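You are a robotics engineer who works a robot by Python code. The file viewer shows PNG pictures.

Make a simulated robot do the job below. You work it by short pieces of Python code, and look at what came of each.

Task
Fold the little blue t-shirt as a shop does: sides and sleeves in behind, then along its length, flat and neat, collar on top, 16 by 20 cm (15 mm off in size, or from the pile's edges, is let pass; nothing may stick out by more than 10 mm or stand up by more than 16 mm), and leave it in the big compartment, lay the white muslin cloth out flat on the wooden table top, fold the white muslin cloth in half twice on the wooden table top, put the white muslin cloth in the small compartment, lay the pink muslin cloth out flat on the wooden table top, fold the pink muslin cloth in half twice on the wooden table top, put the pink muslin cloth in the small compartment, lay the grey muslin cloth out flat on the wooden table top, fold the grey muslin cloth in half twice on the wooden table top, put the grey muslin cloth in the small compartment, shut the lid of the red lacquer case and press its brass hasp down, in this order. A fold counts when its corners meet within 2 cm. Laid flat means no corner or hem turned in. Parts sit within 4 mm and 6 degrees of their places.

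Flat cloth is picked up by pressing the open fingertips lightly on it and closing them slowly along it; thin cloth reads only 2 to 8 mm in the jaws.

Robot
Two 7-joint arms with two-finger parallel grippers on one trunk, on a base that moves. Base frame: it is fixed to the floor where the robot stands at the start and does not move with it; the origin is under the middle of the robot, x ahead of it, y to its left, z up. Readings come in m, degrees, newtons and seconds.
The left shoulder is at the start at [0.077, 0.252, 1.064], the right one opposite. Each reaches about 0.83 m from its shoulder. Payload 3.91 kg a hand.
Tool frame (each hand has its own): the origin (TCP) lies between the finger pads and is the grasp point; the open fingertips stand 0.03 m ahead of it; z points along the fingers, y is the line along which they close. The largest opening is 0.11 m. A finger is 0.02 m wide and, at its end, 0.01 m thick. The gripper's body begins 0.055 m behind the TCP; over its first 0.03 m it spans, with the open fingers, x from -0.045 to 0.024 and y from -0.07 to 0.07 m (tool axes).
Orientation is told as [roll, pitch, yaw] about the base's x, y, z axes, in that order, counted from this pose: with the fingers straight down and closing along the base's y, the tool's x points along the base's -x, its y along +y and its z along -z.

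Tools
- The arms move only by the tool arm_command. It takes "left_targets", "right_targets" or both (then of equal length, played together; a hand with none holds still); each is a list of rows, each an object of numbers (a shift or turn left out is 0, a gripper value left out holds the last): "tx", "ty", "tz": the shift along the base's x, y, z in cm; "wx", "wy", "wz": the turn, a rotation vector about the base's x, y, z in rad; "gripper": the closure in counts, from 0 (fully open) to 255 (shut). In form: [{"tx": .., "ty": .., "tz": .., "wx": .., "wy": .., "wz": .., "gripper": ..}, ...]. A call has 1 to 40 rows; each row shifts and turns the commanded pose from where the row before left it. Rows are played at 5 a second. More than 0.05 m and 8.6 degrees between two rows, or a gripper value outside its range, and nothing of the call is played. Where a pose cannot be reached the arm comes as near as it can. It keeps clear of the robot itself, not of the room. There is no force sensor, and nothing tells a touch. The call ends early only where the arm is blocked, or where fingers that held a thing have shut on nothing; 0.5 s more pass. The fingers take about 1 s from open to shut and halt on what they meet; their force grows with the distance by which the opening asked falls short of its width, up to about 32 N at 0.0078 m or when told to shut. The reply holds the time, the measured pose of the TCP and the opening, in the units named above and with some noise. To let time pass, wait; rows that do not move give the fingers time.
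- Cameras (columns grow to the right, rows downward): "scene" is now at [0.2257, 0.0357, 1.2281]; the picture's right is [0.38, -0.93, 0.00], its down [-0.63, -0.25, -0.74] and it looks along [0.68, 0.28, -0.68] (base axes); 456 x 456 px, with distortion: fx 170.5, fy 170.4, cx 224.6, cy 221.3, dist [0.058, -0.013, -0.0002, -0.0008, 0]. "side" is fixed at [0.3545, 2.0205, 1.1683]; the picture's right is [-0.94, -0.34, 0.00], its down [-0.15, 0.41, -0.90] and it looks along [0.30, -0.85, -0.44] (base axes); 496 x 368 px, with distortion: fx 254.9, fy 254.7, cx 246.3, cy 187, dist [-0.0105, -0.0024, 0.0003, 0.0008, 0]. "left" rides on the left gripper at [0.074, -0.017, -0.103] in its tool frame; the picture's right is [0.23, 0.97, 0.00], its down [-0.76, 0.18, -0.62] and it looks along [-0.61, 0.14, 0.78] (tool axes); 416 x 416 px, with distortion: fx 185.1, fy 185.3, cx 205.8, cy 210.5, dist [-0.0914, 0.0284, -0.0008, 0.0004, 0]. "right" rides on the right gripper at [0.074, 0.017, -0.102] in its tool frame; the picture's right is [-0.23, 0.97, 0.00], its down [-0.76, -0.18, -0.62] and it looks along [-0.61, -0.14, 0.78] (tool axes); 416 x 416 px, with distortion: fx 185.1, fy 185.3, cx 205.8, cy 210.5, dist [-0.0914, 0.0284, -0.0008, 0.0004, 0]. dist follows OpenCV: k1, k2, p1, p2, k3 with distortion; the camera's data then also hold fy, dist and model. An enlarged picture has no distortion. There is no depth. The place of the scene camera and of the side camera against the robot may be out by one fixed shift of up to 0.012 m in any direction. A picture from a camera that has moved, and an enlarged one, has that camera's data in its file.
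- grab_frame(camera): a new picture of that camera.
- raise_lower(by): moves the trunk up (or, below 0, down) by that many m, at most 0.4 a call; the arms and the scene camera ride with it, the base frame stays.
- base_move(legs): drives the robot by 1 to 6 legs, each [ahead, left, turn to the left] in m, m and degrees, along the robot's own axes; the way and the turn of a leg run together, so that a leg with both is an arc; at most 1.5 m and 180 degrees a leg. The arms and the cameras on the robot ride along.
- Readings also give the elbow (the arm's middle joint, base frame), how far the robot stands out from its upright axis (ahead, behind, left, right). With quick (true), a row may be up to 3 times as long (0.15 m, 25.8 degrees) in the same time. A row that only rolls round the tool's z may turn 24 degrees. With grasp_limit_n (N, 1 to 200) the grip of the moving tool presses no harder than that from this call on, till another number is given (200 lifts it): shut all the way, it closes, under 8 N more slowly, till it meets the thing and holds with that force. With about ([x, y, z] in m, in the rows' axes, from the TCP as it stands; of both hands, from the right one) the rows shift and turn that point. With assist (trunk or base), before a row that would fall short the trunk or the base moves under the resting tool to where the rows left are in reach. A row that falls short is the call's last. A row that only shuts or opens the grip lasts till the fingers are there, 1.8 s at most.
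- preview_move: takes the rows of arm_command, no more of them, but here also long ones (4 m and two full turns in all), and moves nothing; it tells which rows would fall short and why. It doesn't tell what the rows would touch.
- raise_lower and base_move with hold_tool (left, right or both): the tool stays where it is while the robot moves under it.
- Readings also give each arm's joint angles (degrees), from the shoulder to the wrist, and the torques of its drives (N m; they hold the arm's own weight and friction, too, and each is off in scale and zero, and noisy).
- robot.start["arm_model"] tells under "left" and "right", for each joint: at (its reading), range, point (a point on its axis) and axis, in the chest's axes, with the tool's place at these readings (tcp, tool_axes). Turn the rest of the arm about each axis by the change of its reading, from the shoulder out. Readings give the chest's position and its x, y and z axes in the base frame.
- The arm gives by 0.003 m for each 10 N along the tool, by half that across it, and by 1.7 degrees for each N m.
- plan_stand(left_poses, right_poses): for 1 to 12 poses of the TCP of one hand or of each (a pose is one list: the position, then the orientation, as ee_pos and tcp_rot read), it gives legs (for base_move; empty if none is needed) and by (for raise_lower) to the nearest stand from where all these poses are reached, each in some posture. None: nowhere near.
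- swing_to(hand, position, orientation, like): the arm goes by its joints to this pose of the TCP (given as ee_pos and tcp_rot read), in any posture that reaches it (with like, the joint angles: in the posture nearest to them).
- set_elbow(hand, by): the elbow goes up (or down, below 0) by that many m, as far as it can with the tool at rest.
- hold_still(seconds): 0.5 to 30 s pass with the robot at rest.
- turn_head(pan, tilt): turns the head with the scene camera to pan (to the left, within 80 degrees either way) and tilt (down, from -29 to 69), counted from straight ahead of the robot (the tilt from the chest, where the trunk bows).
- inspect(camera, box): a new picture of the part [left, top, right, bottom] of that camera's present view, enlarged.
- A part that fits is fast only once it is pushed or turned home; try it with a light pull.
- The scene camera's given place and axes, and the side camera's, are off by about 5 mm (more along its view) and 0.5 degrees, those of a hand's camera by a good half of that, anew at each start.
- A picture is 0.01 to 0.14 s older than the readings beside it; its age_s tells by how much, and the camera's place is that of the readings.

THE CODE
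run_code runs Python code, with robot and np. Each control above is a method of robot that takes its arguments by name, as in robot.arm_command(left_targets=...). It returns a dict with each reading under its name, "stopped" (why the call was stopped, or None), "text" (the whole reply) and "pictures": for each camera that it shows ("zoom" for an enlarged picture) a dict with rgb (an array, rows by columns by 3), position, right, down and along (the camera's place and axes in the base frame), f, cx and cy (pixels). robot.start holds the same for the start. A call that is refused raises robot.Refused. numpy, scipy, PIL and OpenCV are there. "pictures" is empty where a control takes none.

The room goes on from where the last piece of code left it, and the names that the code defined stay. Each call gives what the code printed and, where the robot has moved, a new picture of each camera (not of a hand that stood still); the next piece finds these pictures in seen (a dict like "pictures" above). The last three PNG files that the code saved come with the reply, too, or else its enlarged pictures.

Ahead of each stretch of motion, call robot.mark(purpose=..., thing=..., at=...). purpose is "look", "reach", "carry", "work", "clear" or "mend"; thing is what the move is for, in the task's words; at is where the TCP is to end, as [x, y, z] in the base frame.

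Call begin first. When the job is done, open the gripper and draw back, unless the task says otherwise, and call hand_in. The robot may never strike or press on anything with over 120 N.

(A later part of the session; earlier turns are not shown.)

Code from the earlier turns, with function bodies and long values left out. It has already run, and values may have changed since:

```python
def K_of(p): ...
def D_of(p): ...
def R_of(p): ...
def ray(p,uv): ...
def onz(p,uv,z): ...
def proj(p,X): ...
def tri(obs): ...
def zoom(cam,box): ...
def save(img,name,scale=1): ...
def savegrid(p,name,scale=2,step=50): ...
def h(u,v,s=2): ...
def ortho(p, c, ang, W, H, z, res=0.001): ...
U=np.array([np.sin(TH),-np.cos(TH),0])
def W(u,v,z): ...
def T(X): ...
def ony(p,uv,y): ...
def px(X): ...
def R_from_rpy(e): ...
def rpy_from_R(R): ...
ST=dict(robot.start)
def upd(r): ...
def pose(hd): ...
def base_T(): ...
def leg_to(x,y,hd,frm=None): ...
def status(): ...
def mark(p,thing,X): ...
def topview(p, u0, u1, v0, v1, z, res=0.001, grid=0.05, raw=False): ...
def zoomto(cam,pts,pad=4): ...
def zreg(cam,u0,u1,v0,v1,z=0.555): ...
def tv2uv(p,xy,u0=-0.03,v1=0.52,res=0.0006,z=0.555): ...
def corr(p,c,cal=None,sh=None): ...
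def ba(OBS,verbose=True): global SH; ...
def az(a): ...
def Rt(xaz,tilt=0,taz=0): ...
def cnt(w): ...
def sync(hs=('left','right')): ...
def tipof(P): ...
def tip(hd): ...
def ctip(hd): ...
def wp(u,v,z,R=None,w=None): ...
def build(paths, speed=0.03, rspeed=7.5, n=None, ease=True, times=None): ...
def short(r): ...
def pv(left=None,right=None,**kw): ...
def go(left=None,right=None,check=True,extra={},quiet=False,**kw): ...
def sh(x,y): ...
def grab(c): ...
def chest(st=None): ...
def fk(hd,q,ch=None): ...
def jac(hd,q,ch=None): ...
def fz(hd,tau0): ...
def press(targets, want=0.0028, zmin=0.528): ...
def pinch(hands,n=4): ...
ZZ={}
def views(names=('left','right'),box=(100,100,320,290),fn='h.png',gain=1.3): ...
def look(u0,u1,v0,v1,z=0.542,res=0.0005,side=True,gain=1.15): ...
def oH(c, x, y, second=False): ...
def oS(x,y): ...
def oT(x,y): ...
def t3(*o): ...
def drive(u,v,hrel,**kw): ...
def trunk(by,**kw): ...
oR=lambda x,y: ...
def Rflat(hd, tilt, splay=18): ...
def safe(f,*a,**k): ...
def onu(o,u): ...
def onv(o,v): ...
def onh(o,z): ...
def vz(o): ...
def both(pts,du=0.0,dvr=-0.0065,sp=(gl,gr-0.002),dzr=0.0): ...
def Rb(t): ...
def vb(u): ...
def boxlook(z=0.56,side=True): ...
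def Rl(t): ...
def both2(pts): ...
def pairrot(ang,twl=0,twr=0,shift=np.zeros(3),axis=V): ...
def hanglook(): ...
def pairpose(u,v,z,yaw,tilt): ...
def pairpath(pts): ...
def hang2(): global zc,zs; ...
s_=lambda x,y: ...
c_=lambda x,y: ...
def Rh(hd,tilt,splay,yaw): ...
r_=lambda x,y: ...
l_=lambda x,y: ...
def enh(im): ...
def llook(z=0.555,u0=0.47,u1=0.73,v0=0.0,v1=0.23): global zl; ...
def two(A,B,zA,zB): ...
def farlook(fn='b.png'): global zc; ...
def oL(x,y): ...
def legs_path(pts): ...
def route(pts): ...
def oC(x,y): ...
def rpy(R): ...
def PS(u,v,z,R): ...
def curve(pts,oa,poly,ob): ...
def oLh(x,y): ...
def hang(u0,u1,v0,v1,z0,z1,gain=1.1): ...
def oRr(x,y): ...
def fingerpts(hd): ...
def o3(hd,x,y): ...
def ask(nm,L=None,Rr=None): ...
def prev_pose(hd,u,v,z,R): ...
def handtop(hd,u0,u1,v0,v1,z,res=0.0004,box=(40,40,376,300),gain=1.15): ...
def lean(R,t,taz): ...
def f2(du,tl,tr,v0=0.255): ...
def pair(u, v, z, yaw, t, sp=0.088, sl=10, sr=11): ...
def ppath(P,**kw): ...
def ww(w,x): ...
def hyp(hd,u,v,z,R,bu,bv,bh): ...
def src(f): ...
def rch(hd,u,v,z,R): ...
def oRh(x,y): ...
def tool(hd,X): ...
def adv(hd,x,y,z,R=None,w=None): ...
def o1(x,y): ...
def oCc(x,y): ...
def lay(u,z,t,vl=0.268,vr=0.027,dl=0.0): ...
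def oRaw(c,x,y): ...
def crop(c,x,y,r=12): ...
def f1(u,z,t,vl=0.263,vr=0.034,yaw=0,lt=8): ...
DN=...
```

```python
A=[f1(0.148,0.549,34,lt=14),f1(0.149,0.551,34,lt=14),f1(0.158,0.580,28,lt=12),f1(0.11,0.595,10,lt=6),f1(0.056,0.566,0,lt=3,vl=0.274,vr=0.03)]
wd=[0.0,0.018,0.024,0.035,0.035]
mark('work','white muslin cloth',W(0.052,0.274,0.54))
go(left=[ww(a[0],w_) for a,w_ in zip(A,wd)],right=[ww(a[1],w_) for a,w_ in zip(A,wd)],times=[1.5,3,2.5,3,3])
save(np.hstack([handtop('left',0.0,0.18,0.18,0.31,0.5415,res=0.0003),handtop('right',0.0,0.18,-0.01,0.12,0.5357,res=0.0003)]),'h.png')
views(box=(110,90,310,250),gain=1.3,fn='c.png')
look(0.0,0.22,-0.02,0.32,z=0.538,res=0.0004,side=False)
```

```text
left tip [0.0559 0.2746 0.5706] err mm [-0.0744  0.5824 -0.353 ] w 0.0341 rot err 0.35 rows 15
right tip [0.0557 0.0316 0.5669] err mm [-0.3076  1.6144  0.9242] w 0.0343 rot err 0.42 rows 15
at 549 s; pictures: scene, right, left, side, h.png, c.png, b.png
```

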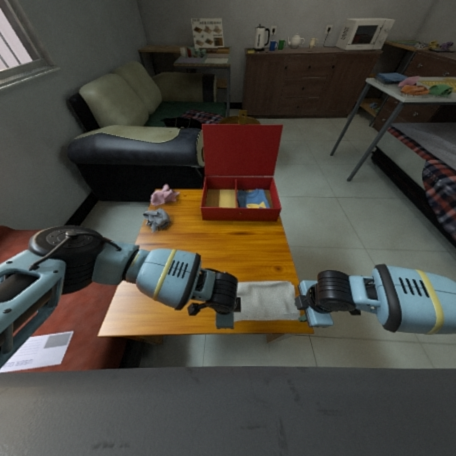

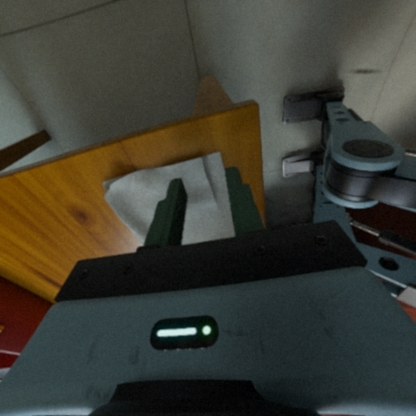

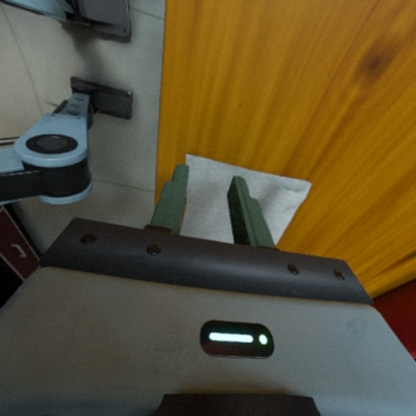

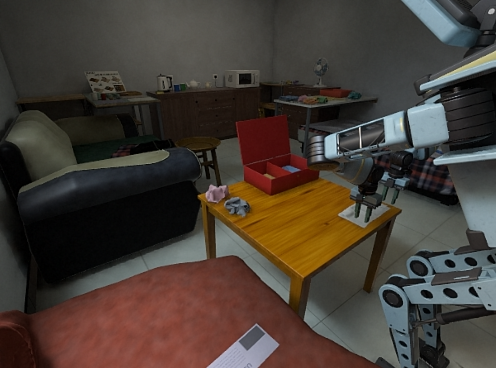

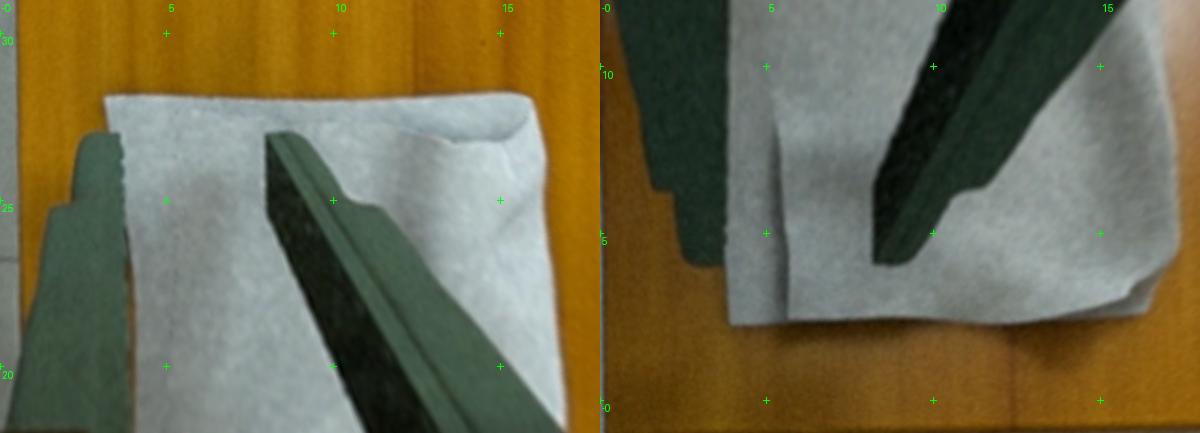

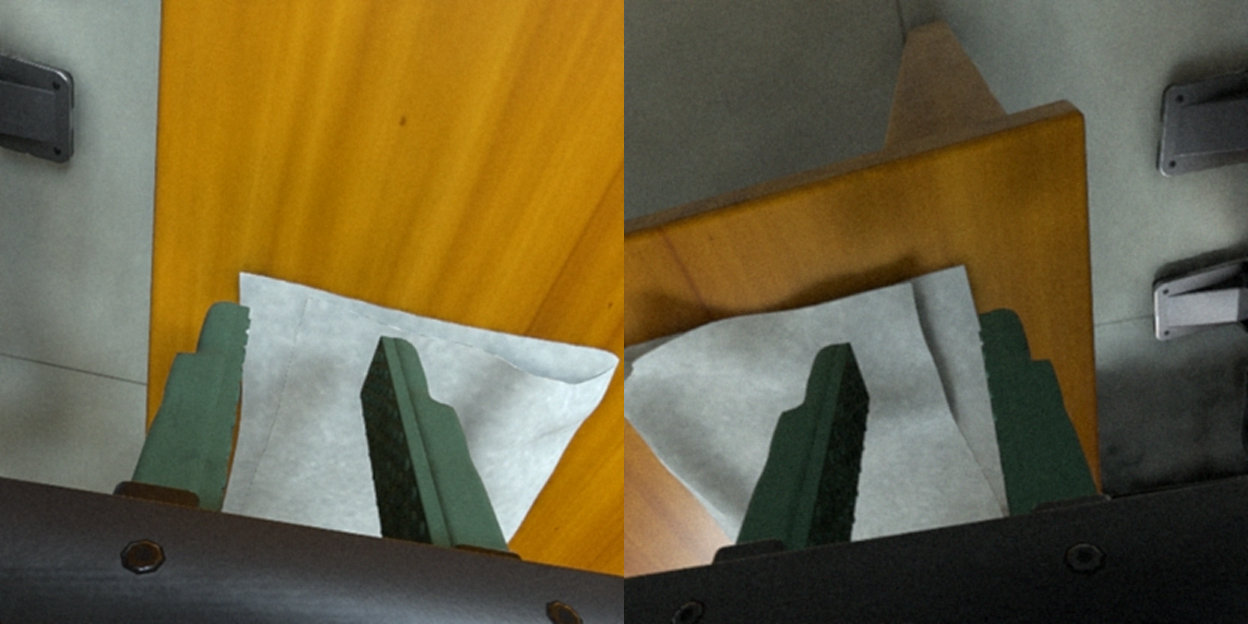

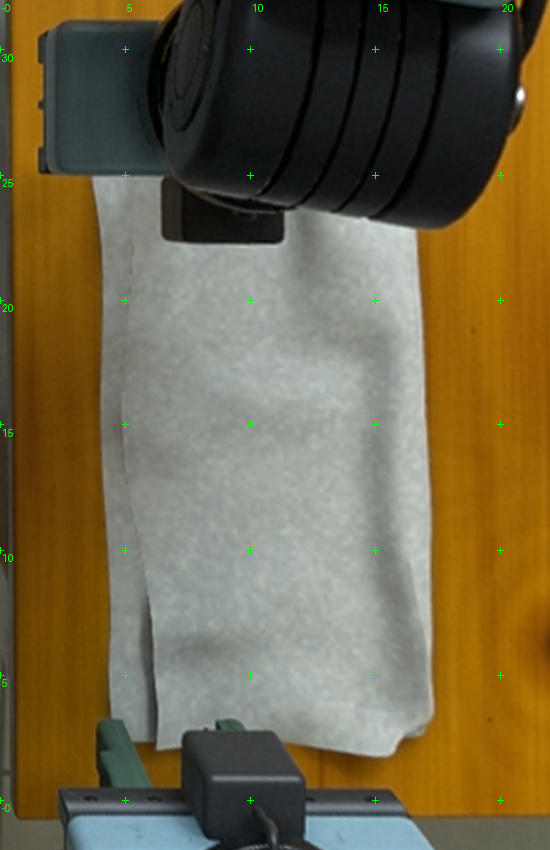

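```python
RL0=Rt(90,2,270); RR0=Rt(270,1,90)
go(left=[wp(0.055,0.272,0.552,RL0),wp(0.055,0.272,0.5395,RL0)],right=[wp(0.0625,0.032,0.546,RR0),wp(0.0625,0.032,0.5338,RR0)],speed=0.014)
go(left=[wp(0.0455,0.272,0.5395,RL0,0.016)],right=[wp(0.056,0.032,0.5338,RR0,0.022)],n=5,ease=False)
views(box=(110,100,330,250),gain=1.3,fn='c.png')
go(left=[wp(0.0455,0.272,0.553),wp(0.07,0.275,0.575)],right=[wp(0.056,0.032,0.547),wp(0.07,0.02,0.575)],speed=0.014)
save(np.hstack([handtop('left',0.0,0.18,0.18,0.31,0.5415,res=0.0003,box=(80,80,336,280)),handtop('right',0.0,0.18,-0.01,0.12,0.5357,res=0.0003,box=(80,80,336,280))]),'h.png')
look(0.0,0.22,-0.02,0.32,z=0.538,res=0.0004,side=False)
```

```text
left tip [0.055  0.2724 0.5408] err mm [-0.0129  0.3668  1.3165] w 0.0341 rot err 0.25 rows 4
right tip [0.0635 0.0329 0.5374] err mm [0.9612 0.9146 3.6041] w 0.0341 rot err 0.43 rows 4
left tip [0.0471 0.2722 0.5408] err mm [1.5759 0.2401 1.3242] w 0.0151 rot err 0.37 rows 5
right tip [0.0591 0.0336 0.5375] err mm [3.0833 1.6033 3.7048] w 0.0218 rot err 0.64 rows 5
left tip [0.0711 0.2761 0.5745] err mm [ 1.067   1.1157 -0.4794] w 0.0148 rot err 0.33 rows 5
right tip [0.0704 0.0207 0.5758] err mm [0.3971 0.7257 0.8031] w 0.0213 rot err 0.35 rows 5
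at 553 s; pictures: scene, right, left, side, c.png, h.png, b.png
```

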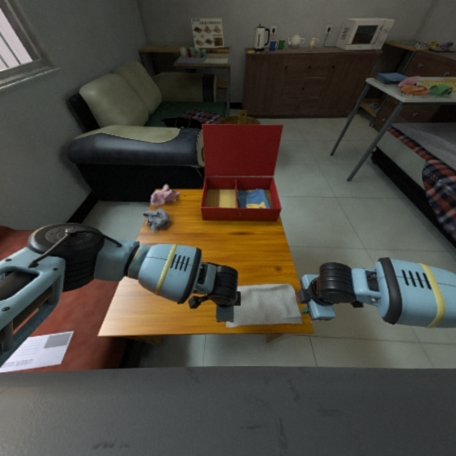

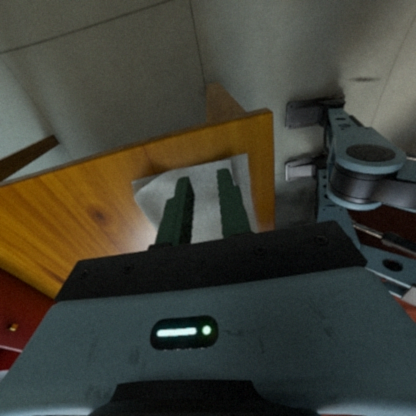

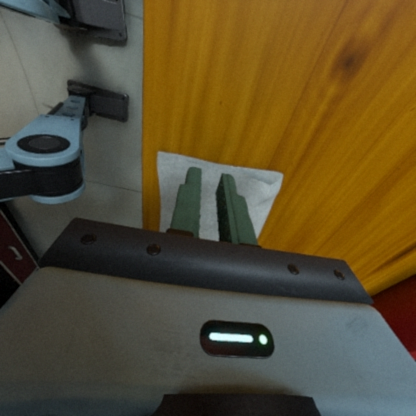

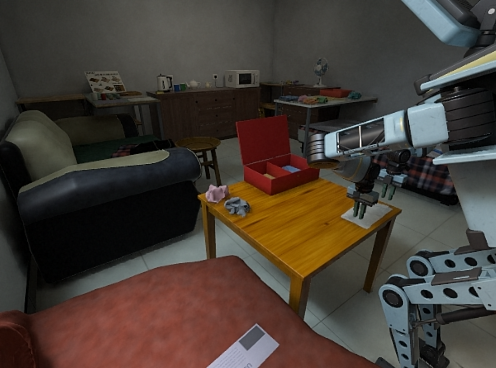

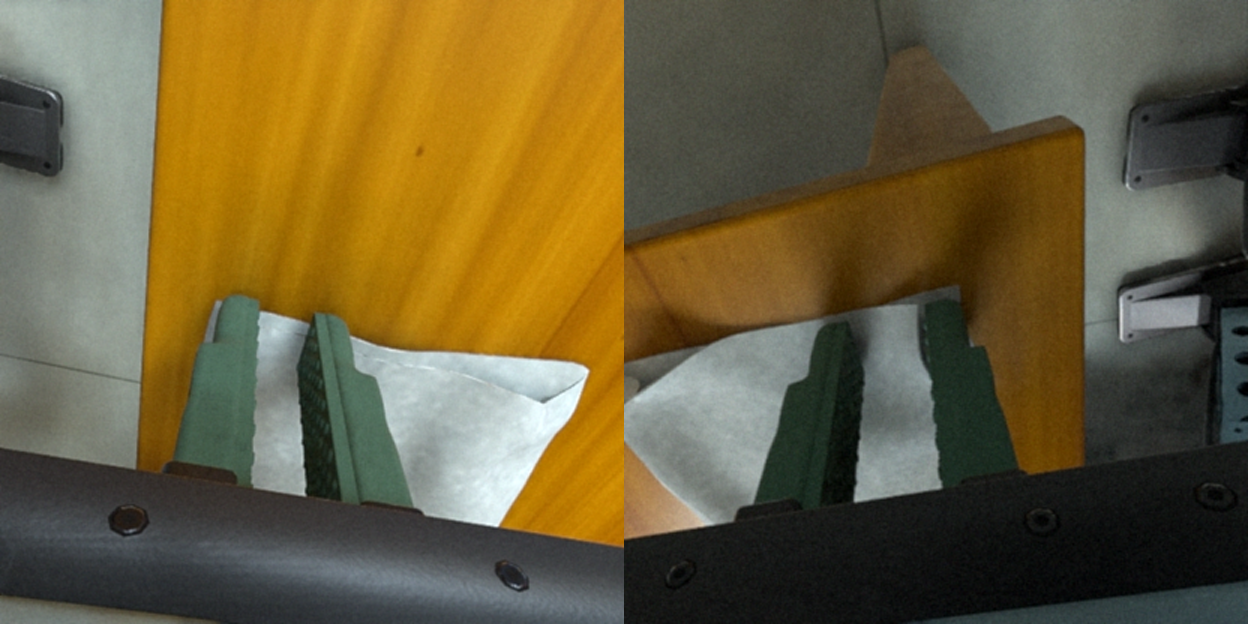

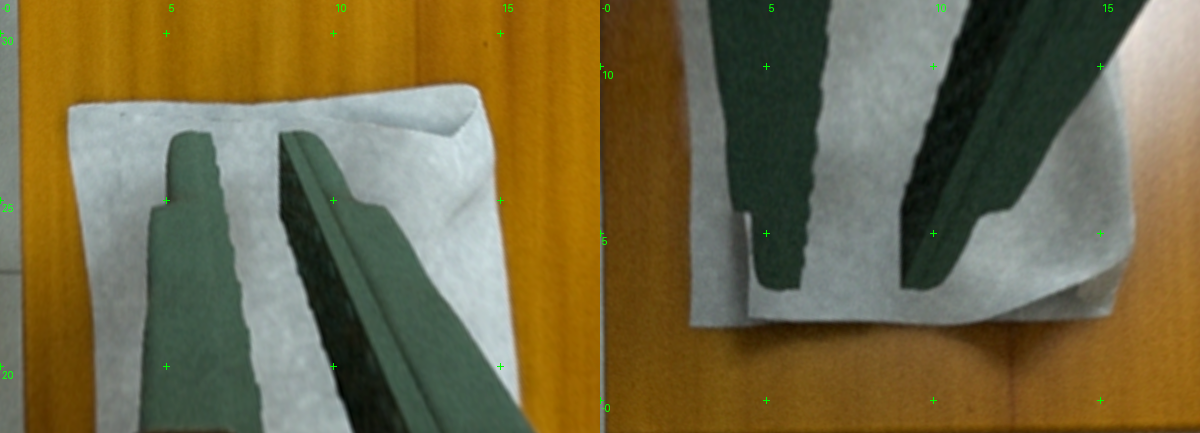

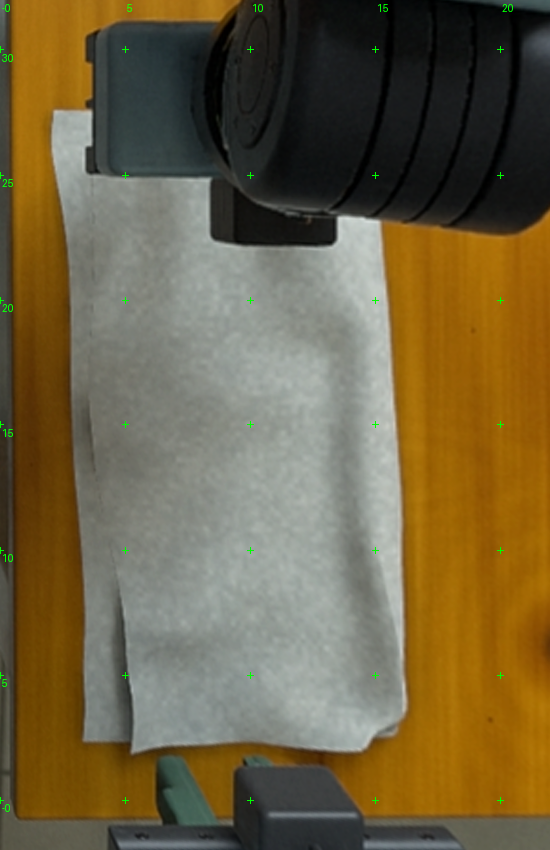

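```python
def pin(hd,upad,v,z,t,w):
    # near finger's pad edge at (upad,v,z); hand leans t toward +u
    R=lean(Rt(90,2,270) if hd=='left' else Rt(270,1,90),t,0)
    y=R[:,1]*np.sign(R[:,1]@U)
    return (W(upad,v,z)+y*w/2,R,w)
mark('work','white muslin cloth',W(0.04,0.272,0.54))
uL,uR=0.029,0.034
go(left=[pin('left',uL,0.272,0.553,1,0.034),pin('left',uL,0.272,0.5385,1,0.034)],right=[pin('right',uR,0.032,0.548,1,0.036),pin('right',uR,0.032,0.5348,1,0.036)],speed=0.014)
go(left=[pin('left',uL,0.272,0.5385,1,0.021)],right=[pin('right',uR,0.032,0.5348,1,0.021)],n=4,ease=False)
views(box=(130,120,300,230),gain=1.3,fn='c.png')
go(left=[pin('left',uL,0.272,0.5392,7,0.021)],right=[pin('right',uR,0.032,0.5354,7,0.021)],n=6,ease=False)
views(box=(130,120,300,230),gain=1.3,fn='d.png')
```

```text
left tip [0.0466 0.2723 0.5406] err mm [0.6422 0.3028 1.8264] w 0.0328 rot err 0.24 rows 5
right tip [0.0524 0.0326 0.5376] err mm [0.3941 0.6201 2.4943] w 0.0343 rot err 0.44 rows 5
left tip [0.0412 0.2719 0.5407] err mm [ 1.6617 -0.1257  2.0434] w 0.0203 rot err 0.26 rows 4
right tip [0.0466 0.0333 0.5377] err mm [2.0745 1.3323 2.7274] w 0.0213 rot err 0.45 rows 4
left tip [0.0405 0.2722 0.5422] err mm [1.0775 0.1699 1.7554] w 0.0198 rot err 0.46 rows 6
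right tip [0.0456 0.0337 0.5396] err mm [1.1413 1.6687 2.9379] w 0.0208 rot err 0.3 rows 6
at 557 s; pictures: scene, right, left, side, c.png, d.png
```

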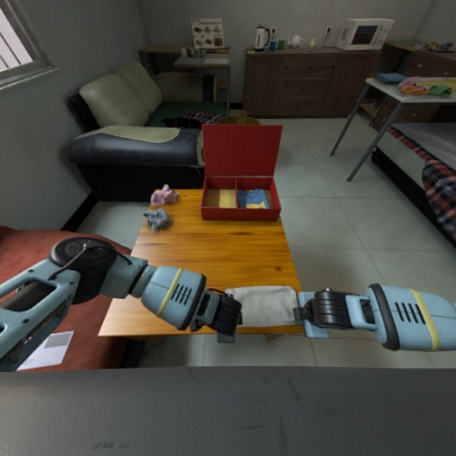

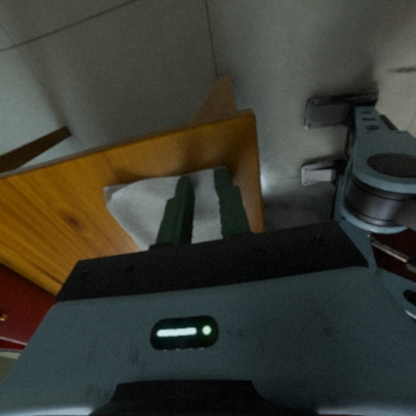

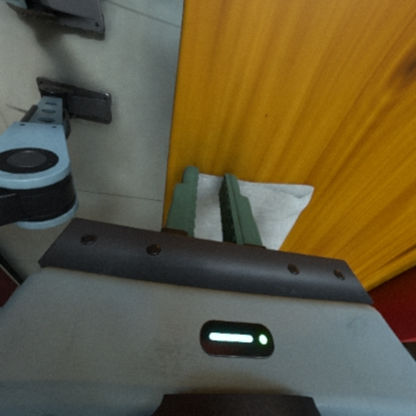

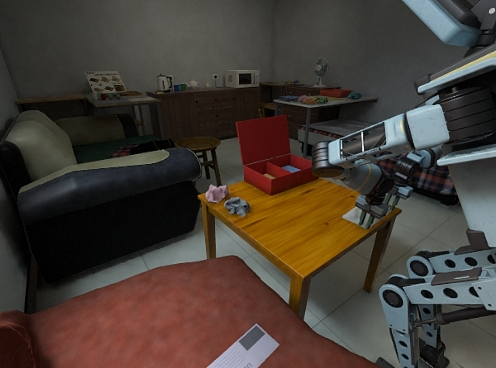

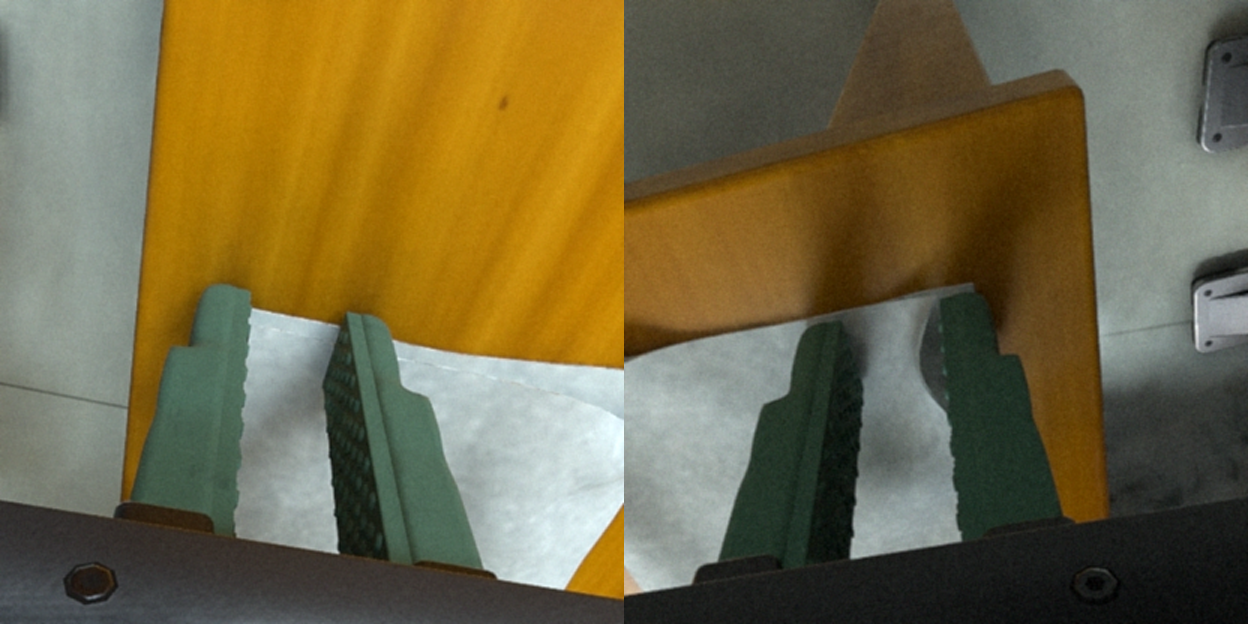

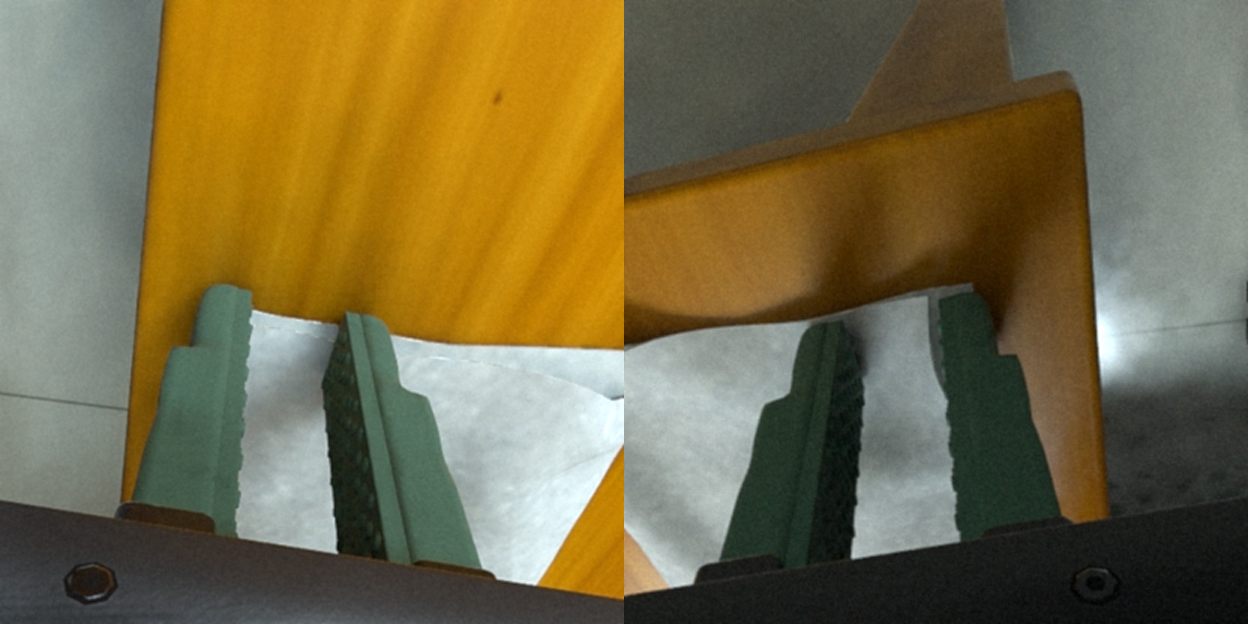

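```python
mark('reach','white muslin cloth',W(0.09,0.075,0.54))
go(left=[pin('left',uL,0.272,0.556,7,0.021),wp(0.07,0.30,0.60,Rt(90,8,270))],right=[pin('right',uR,0.032,0.551,7,0.021),wp(0.088,0.068,0.572,RR0,0.055)],speed=0.018)
save(np.hstack([handtop('left',0.0,0.18,0.18,0.31,0.541,res=0.0003,box=(90,110,330,290)),handtop('right',0.0,0.18,-0.01,0.12,0.5365,res=0.0003,box=(80,60,336,260))]),'h.png')
look(0.0,0.22,-0.02,0.32,z=0.538,res=0.0004,side=True)
for u in (0.06,0.09):
    print(u,[rch('right',u,v,z,Rt(180,abs(t),90 if t>0 else 270)) for v,z,t in [(-0.012,0.535,57),(0.06,0.64,10),(0.15,0.60,-25),(0.19,0.55,-35),(0.19,0.55,-45)]])
```

```text
left tip [0.0707 0.3009 0.5995] err mm [ 0.7099  0.8725 -0.5005] w 0.02 rot err 0.35 rows 6
right tip [0.0882 0.069  0.5724] err mm [0.1556 0.9835 0.405 ] w 0.0551 rot err 0.31 rows 6
0.06 ['ok', 'ok', 'ok', 'trunk -0.2', 'trunk -0.25']
0.09 ['ok', 'ok', 'ok', 'trunk -0.2', 'trunk -0.25']
at 559 s; pictures: scene, right, left, side, h.png, b.png, a.png
```

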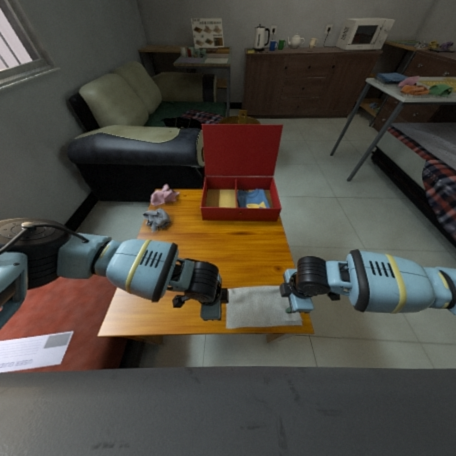

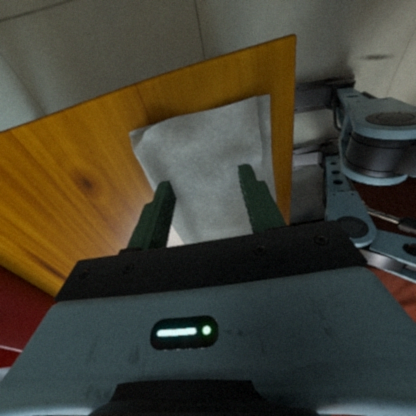

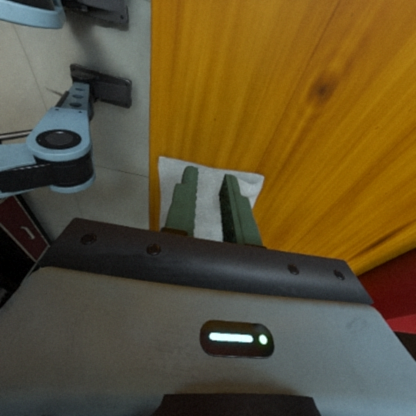

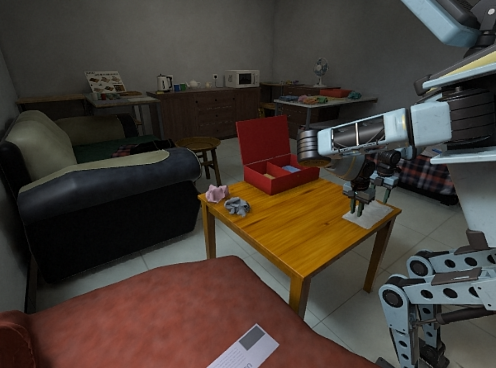

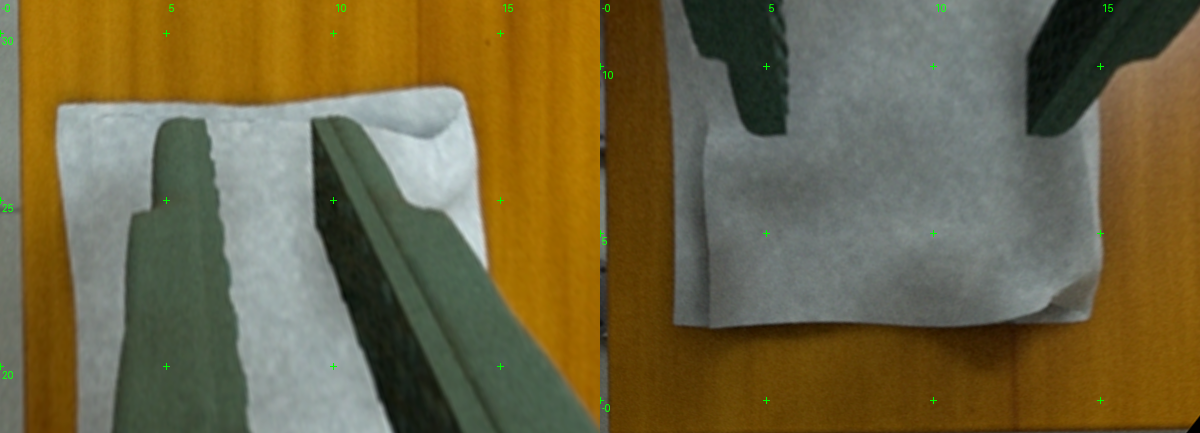

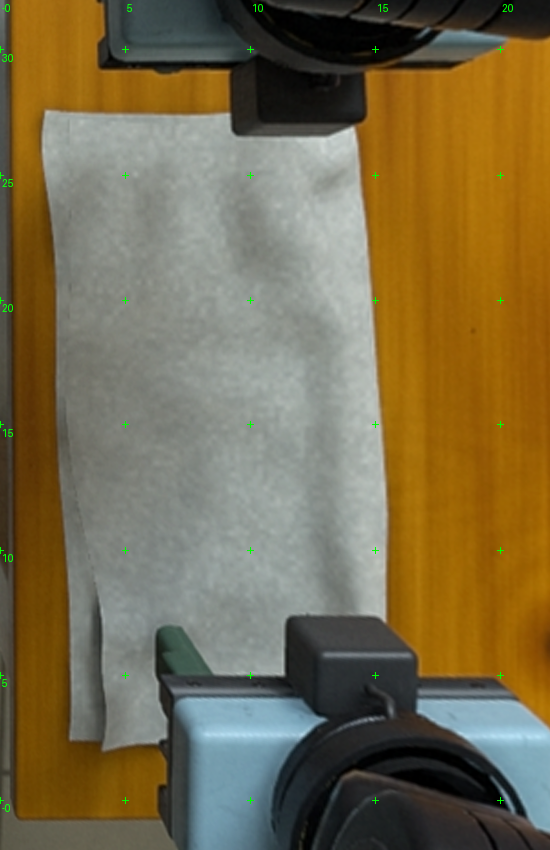

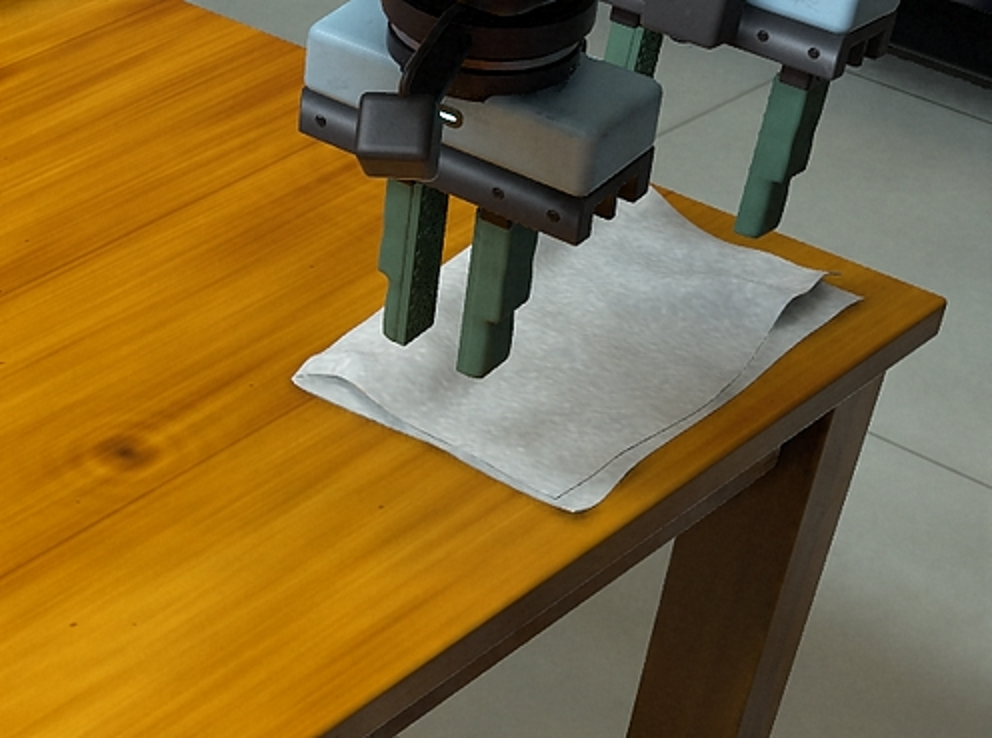

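```python
def pg(th,b=15):  # page-turn attitude: th>0 fingers toward +v; b lean toward +u
    return lean(Rt(180,b,0),th,90)
for b in (0,15,30):
  for th in (-25,-35,-45):
    print(b,th,prev_pose('right',0.065,0.19,0.552,pg(th,b))[:170].replace('\n',' '))
print(ST['right_joint angles'],T(np.array(ST['right_elbow'])))
```

```text
0 -25 right hand would fall short: row 1 (row 1: the arm would meet the other arm; short by 0.028 m and 18.0 degrees; the last pose is in reach with the trunk moved by -0.2 m; 
0 -35 right hand would fall short: row 1 (row 1: the arm would meet the other arm; short by 0.046 m and 30.0 degrees; the last pose is in reach with the trunk moved by -0.2 m; 
0 -45 right hand would fall short: row 1 (row 1: the arm would meet the other arm; short by 0.059 m and 40.0 degrees; the last pose is in reach with the trunk moved by -0.25 m;
15 -25 right hand would fall short: row 1 (row 1: the arm would meet the other arm; short by 0.016 m and 10.0 degrees; the last pose is in reach with the trunk moved by 0.1 m; w
15 -35 right hand would fall short: row 1 (row 1: the arm would meet the other arm; short by 0.032 m and 20.0 degrees; the last pose is in reach with the trunk moved by 0.1 m; w
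15 -45 right hand would fall short: row 1 (row 1: the arm would meet the other arm; short by 0.045 m and 29.0 degrees; the last pose is in reach with the trunk moved by 0.1 m; w
30 -25 every row is in reach
30 -35 right hand would fall short: row 1 (row 1: the arm would meet the other arm; short by 0.011 m and 7.0 degrees; the last pose is in reach with the trunk moved by 0.05 m; w
30 -45 right hand would fall short: row 1 (row 1: the arm would meet the other arm; short by 0.025 m and 15.0 degrees; the last pose is in reach with the trunk moved by 0.05 m; 
[88.6, 46.4, -99.9, 111.8, 54.2, -68.1, -15.4] [-0.0083 -0.1994  0.9189]
at 559 s; pictures: scene, side
```

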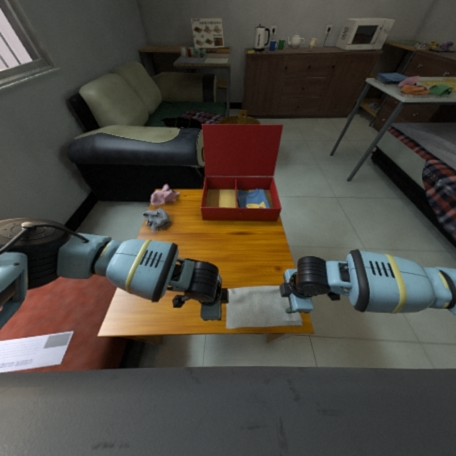

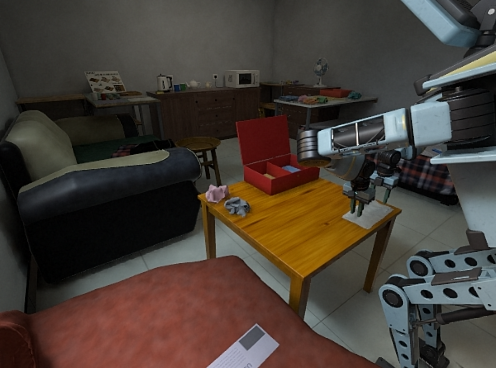

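```python
mark('work','white muslin cloth',W(0.083,0.011,0.537))
go(left=[wp(0.10,0.45,0.65,Rt(90,15,270)),wp(0.12,0.60,0.68,Rt(90,25,270))],right=[wp(0.083,0.072,0.55,RR0),wp(0.083,0.072,0.5357,RR0)],speed=0.035)
go(right=[wp(0.082,0.011,0.5357,RR0)],speed=0.012)
for b in (0,15):
  for th in (-35,-45,-55):
    print(b,th,prev_pose('right',0.065,0.19,0.552,pg(th,b))[:170].replace('\n',' '))
look(0.0,0.22,-0.07,0.27,z=0.538,res=0.0004,side=False)
views(('right',),box=(90,80,330,260),fn='c.png')
```

```text
left tip [0.12   0.6011 0.6796] err mm [-0.0259  1.1027 -0.4109] w 0.02 rot err 0.34 rows 11
right tip [0.0832 0.0733 0.5373] err mm [0.2047 1.2583 1.6048] w 0.0551 rot err 0.2 rows 11
right tip [0.0827 0.0123 0.5376] err mm [0.7035 1.2653 1.9057] w 0.0551 rot err 0.25 rows 7
0 -35 every row is in reach
0 -45 every row is in reach
0 -55 every row is in reach
15 -35 every row is in reach
15 -45 every row is in reach
15 -55 every row is in reach
at 563 s; pictures: scene, right, left, side, b.png, c.png
```

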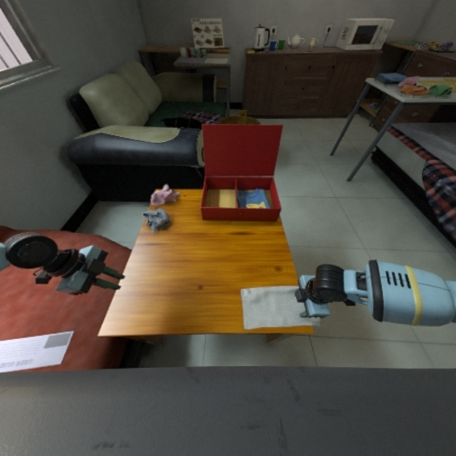

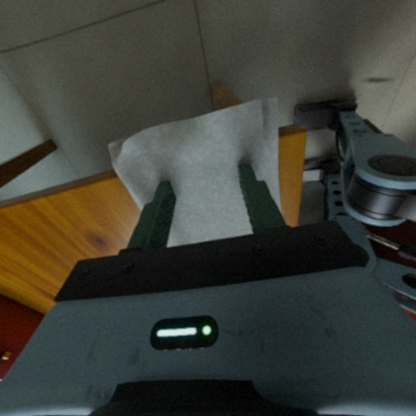

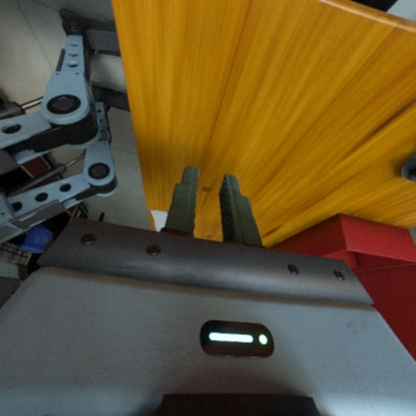

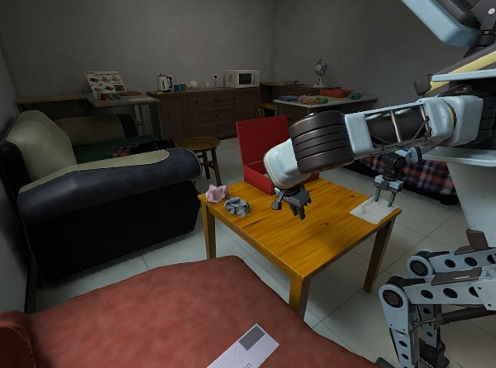

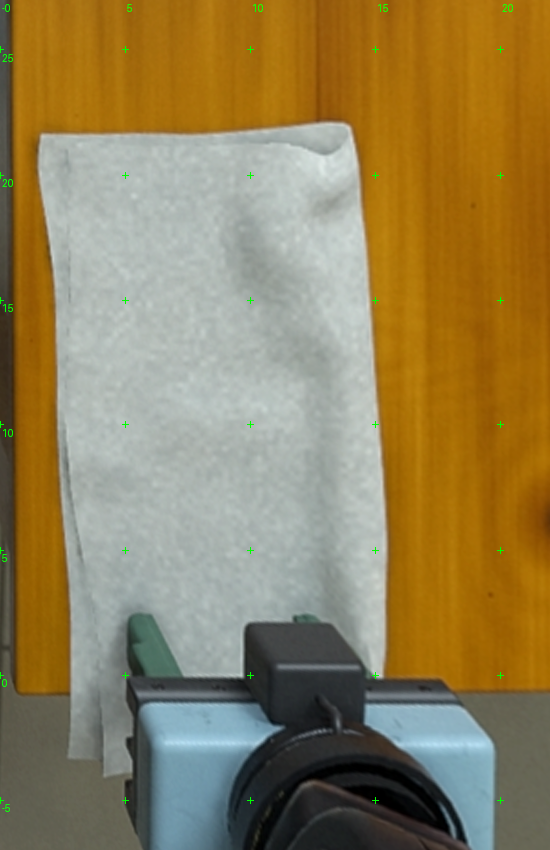

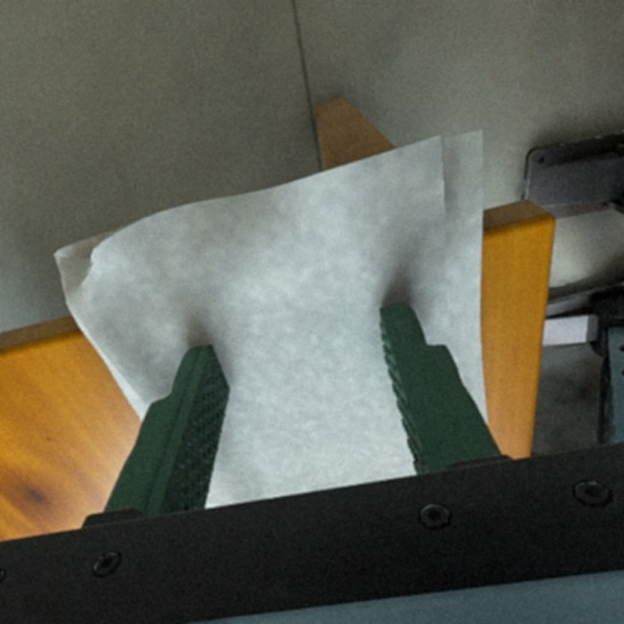

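```python
mark('reach','white muslin cloth',W(0.072,-0.011,0.537))
Rg=lean(Rt(182,5,2),64,92)
go(right=[wp(0.082,0.008,0.565,Rt(262,5,90)),wp(0.078,-0.045,0.585,lean(Rt(220),35,90),0.05),wp(0.074,-0.062,0.556,Rg),wp(0.073,-0.03,0.540,Rg)],speed=0.025)
views(('right',),box=(100,90,320,260),fn='h.png')
ZZ['scene']=corr(zoomto('scene',[W(u,v,z) for u in(0.0,0.16) for v in(-0.10,0.04) for z in(0.50,0.57)]),'scene'); save(np.clip(ZZ['scene']['rgb']*1.2,0,255),'b.png',2)
print((proj(ZZ['scene'],fingerpts('right'))*2).round(),(proj(ZZ['right'],fingerpts('right'))*1.5).round())
```

```text
right tip [ 0.0738 -0.0285  0.5407] err mm [0.7505 1.5049 0.7116] w 0.0491 rot err 0.27 rows 18
[[463. 459.]
 [466. 465.]
 [444. 382.]
 [448. 424.]
 [445. 417.]
 [429. 344.]] [[205. 321.]
 [174. 328.]
 [226. 375.]
 [366. 287.]
 [400. 279.]
 [375. 345.]]
at 567 s; pictures: scene, right, side, h.png, b.png
```

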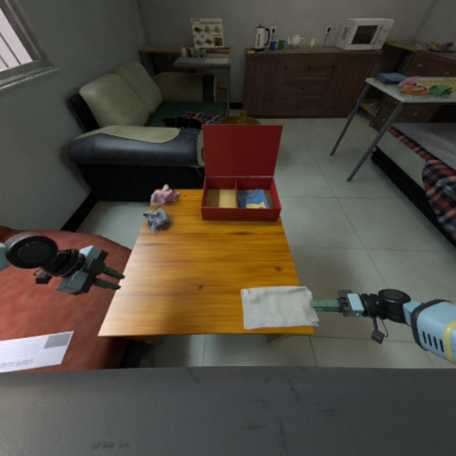

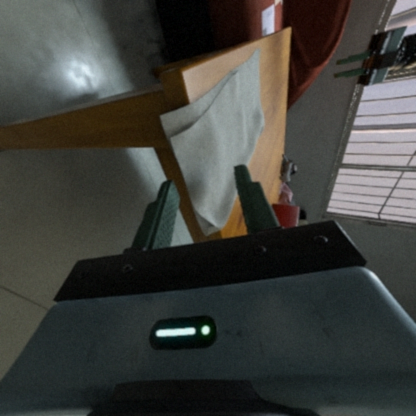

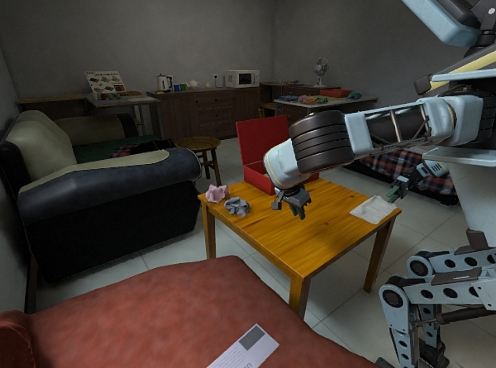

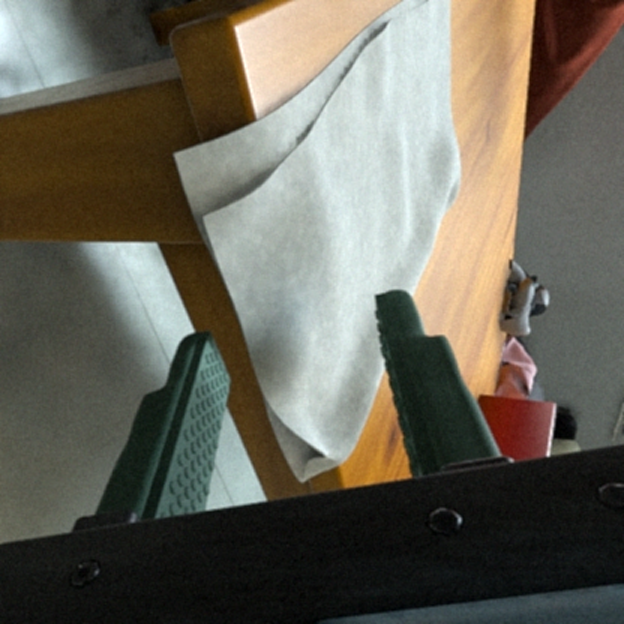

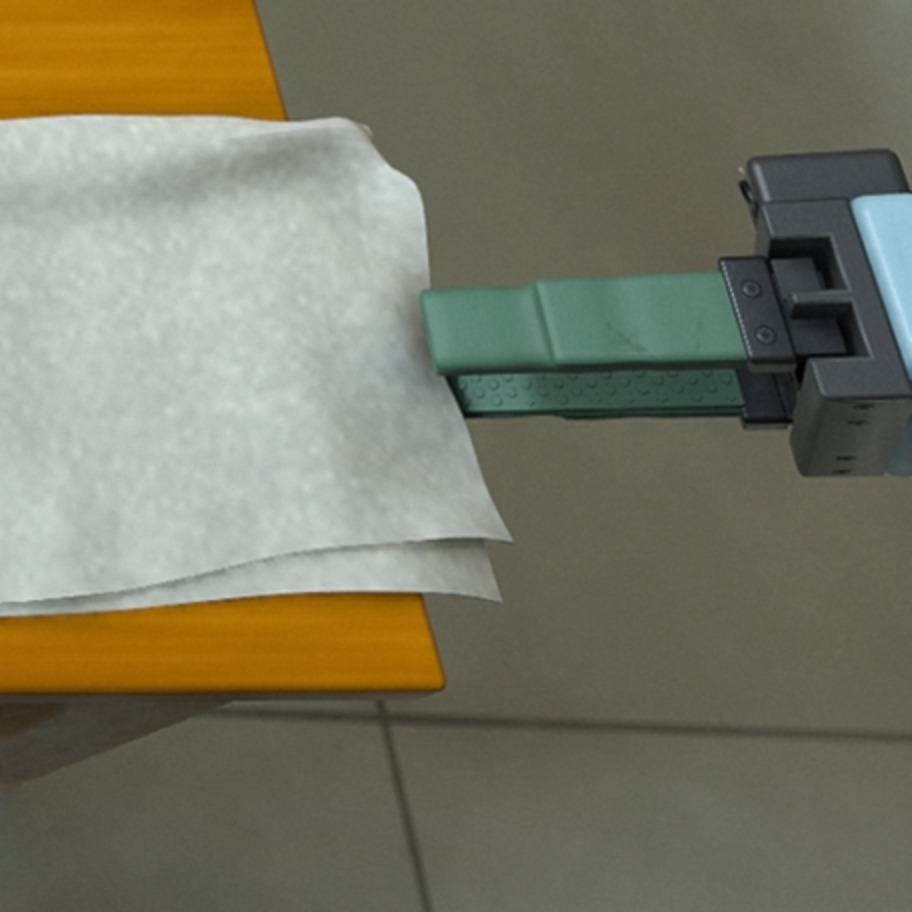

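```python
go(right=[wp(0.066,-0.012,0.536,Rg)],speed=0.014,quiet=True)
go(right=[wp(0.066,-0.0115,0.540,Rg,0.0)],n=5,ease=False)
views(('right',),box=(100,90,320,260),fn='h.png')
look(0.0,0.22,-0.07,0.27,z=0.538,res=0.0004,side=False)
def pg(th,yaw=2,b=5): return lean(Rt(180+yaw,b,yaw),th,90+yaw)
PT=[wp(0.065,0.012,0.583,pg(48)),wp(0.063,0.06,0.618,pg(18)),wp(0.060,0.115,0.620,pg(-14)),wp(0.058,0.16,0.595,pg(-38)),wp(0.056,0.185,0.566,pg(-52))]
pv(right=PT,speed=0.02,rspeed=6)
```

```text
right tip [ 0.0668 -0.0101  0.5408] err mm [0.8092 1.4335 0.8479] w 0.0021 rot err 0.35 rows 5
preview 21 rows: every row is in reach
at 570 s; pictures: scene, right, side, h.png, b.png
```

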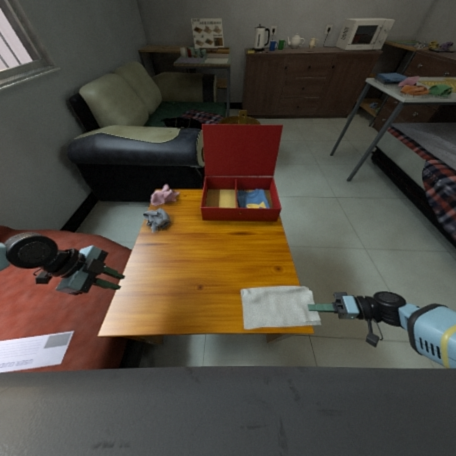

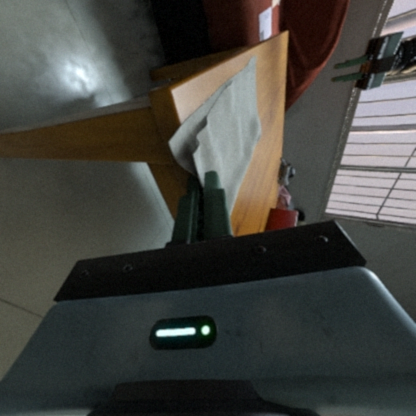

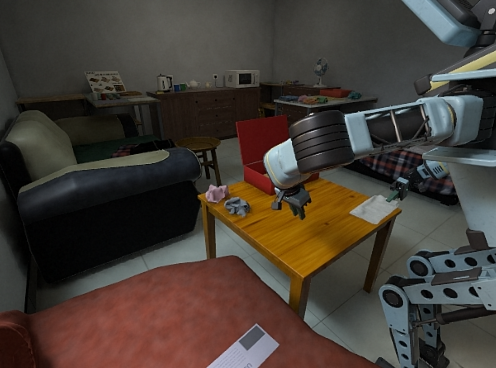

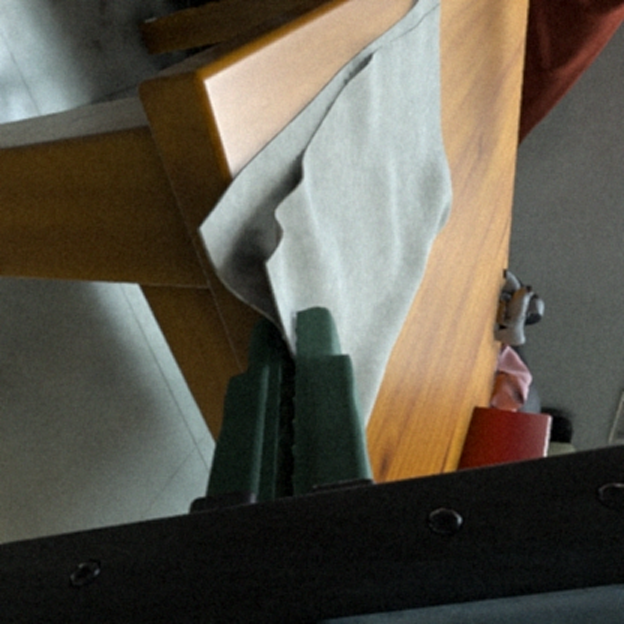

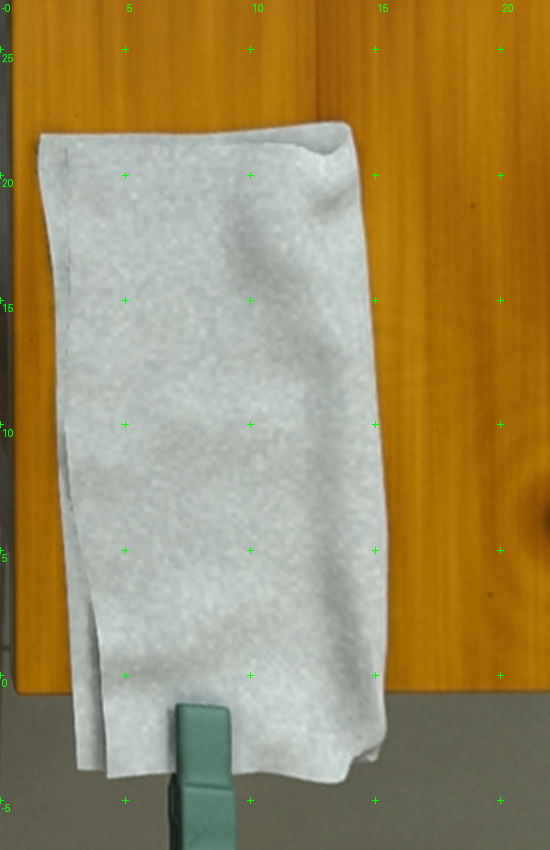

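```python
mark('work','white muslin cloth',W(0.054,0.19,0.555))
PT=[wp(0.065,0.012,0.583,pg(48)),wp(0.062,0.06,0.616,pg(18)),wp(0.059,0.115,0.618,pg(-14)),wp(0.056,0.155,0.596,pg(-38)),wp(0.054,0.178,0.570,pg(-52))]
go(right=PT,speed=0.02,rspeed=6)
views(('right',),box=(90,80,330,270),fn='h.png')
look(0.0,0.22,0.02,0.29,z=0.538,res=0.0004,side=True)
```

```text
right tip [0.0553 0.1797 0.5705] err mm [1.2765 1.667  0.4555] w 0.0021 rot err 0.21 rows 21
at 575 s; pictures: scene, right, side, h.png, b.png, a.png
```

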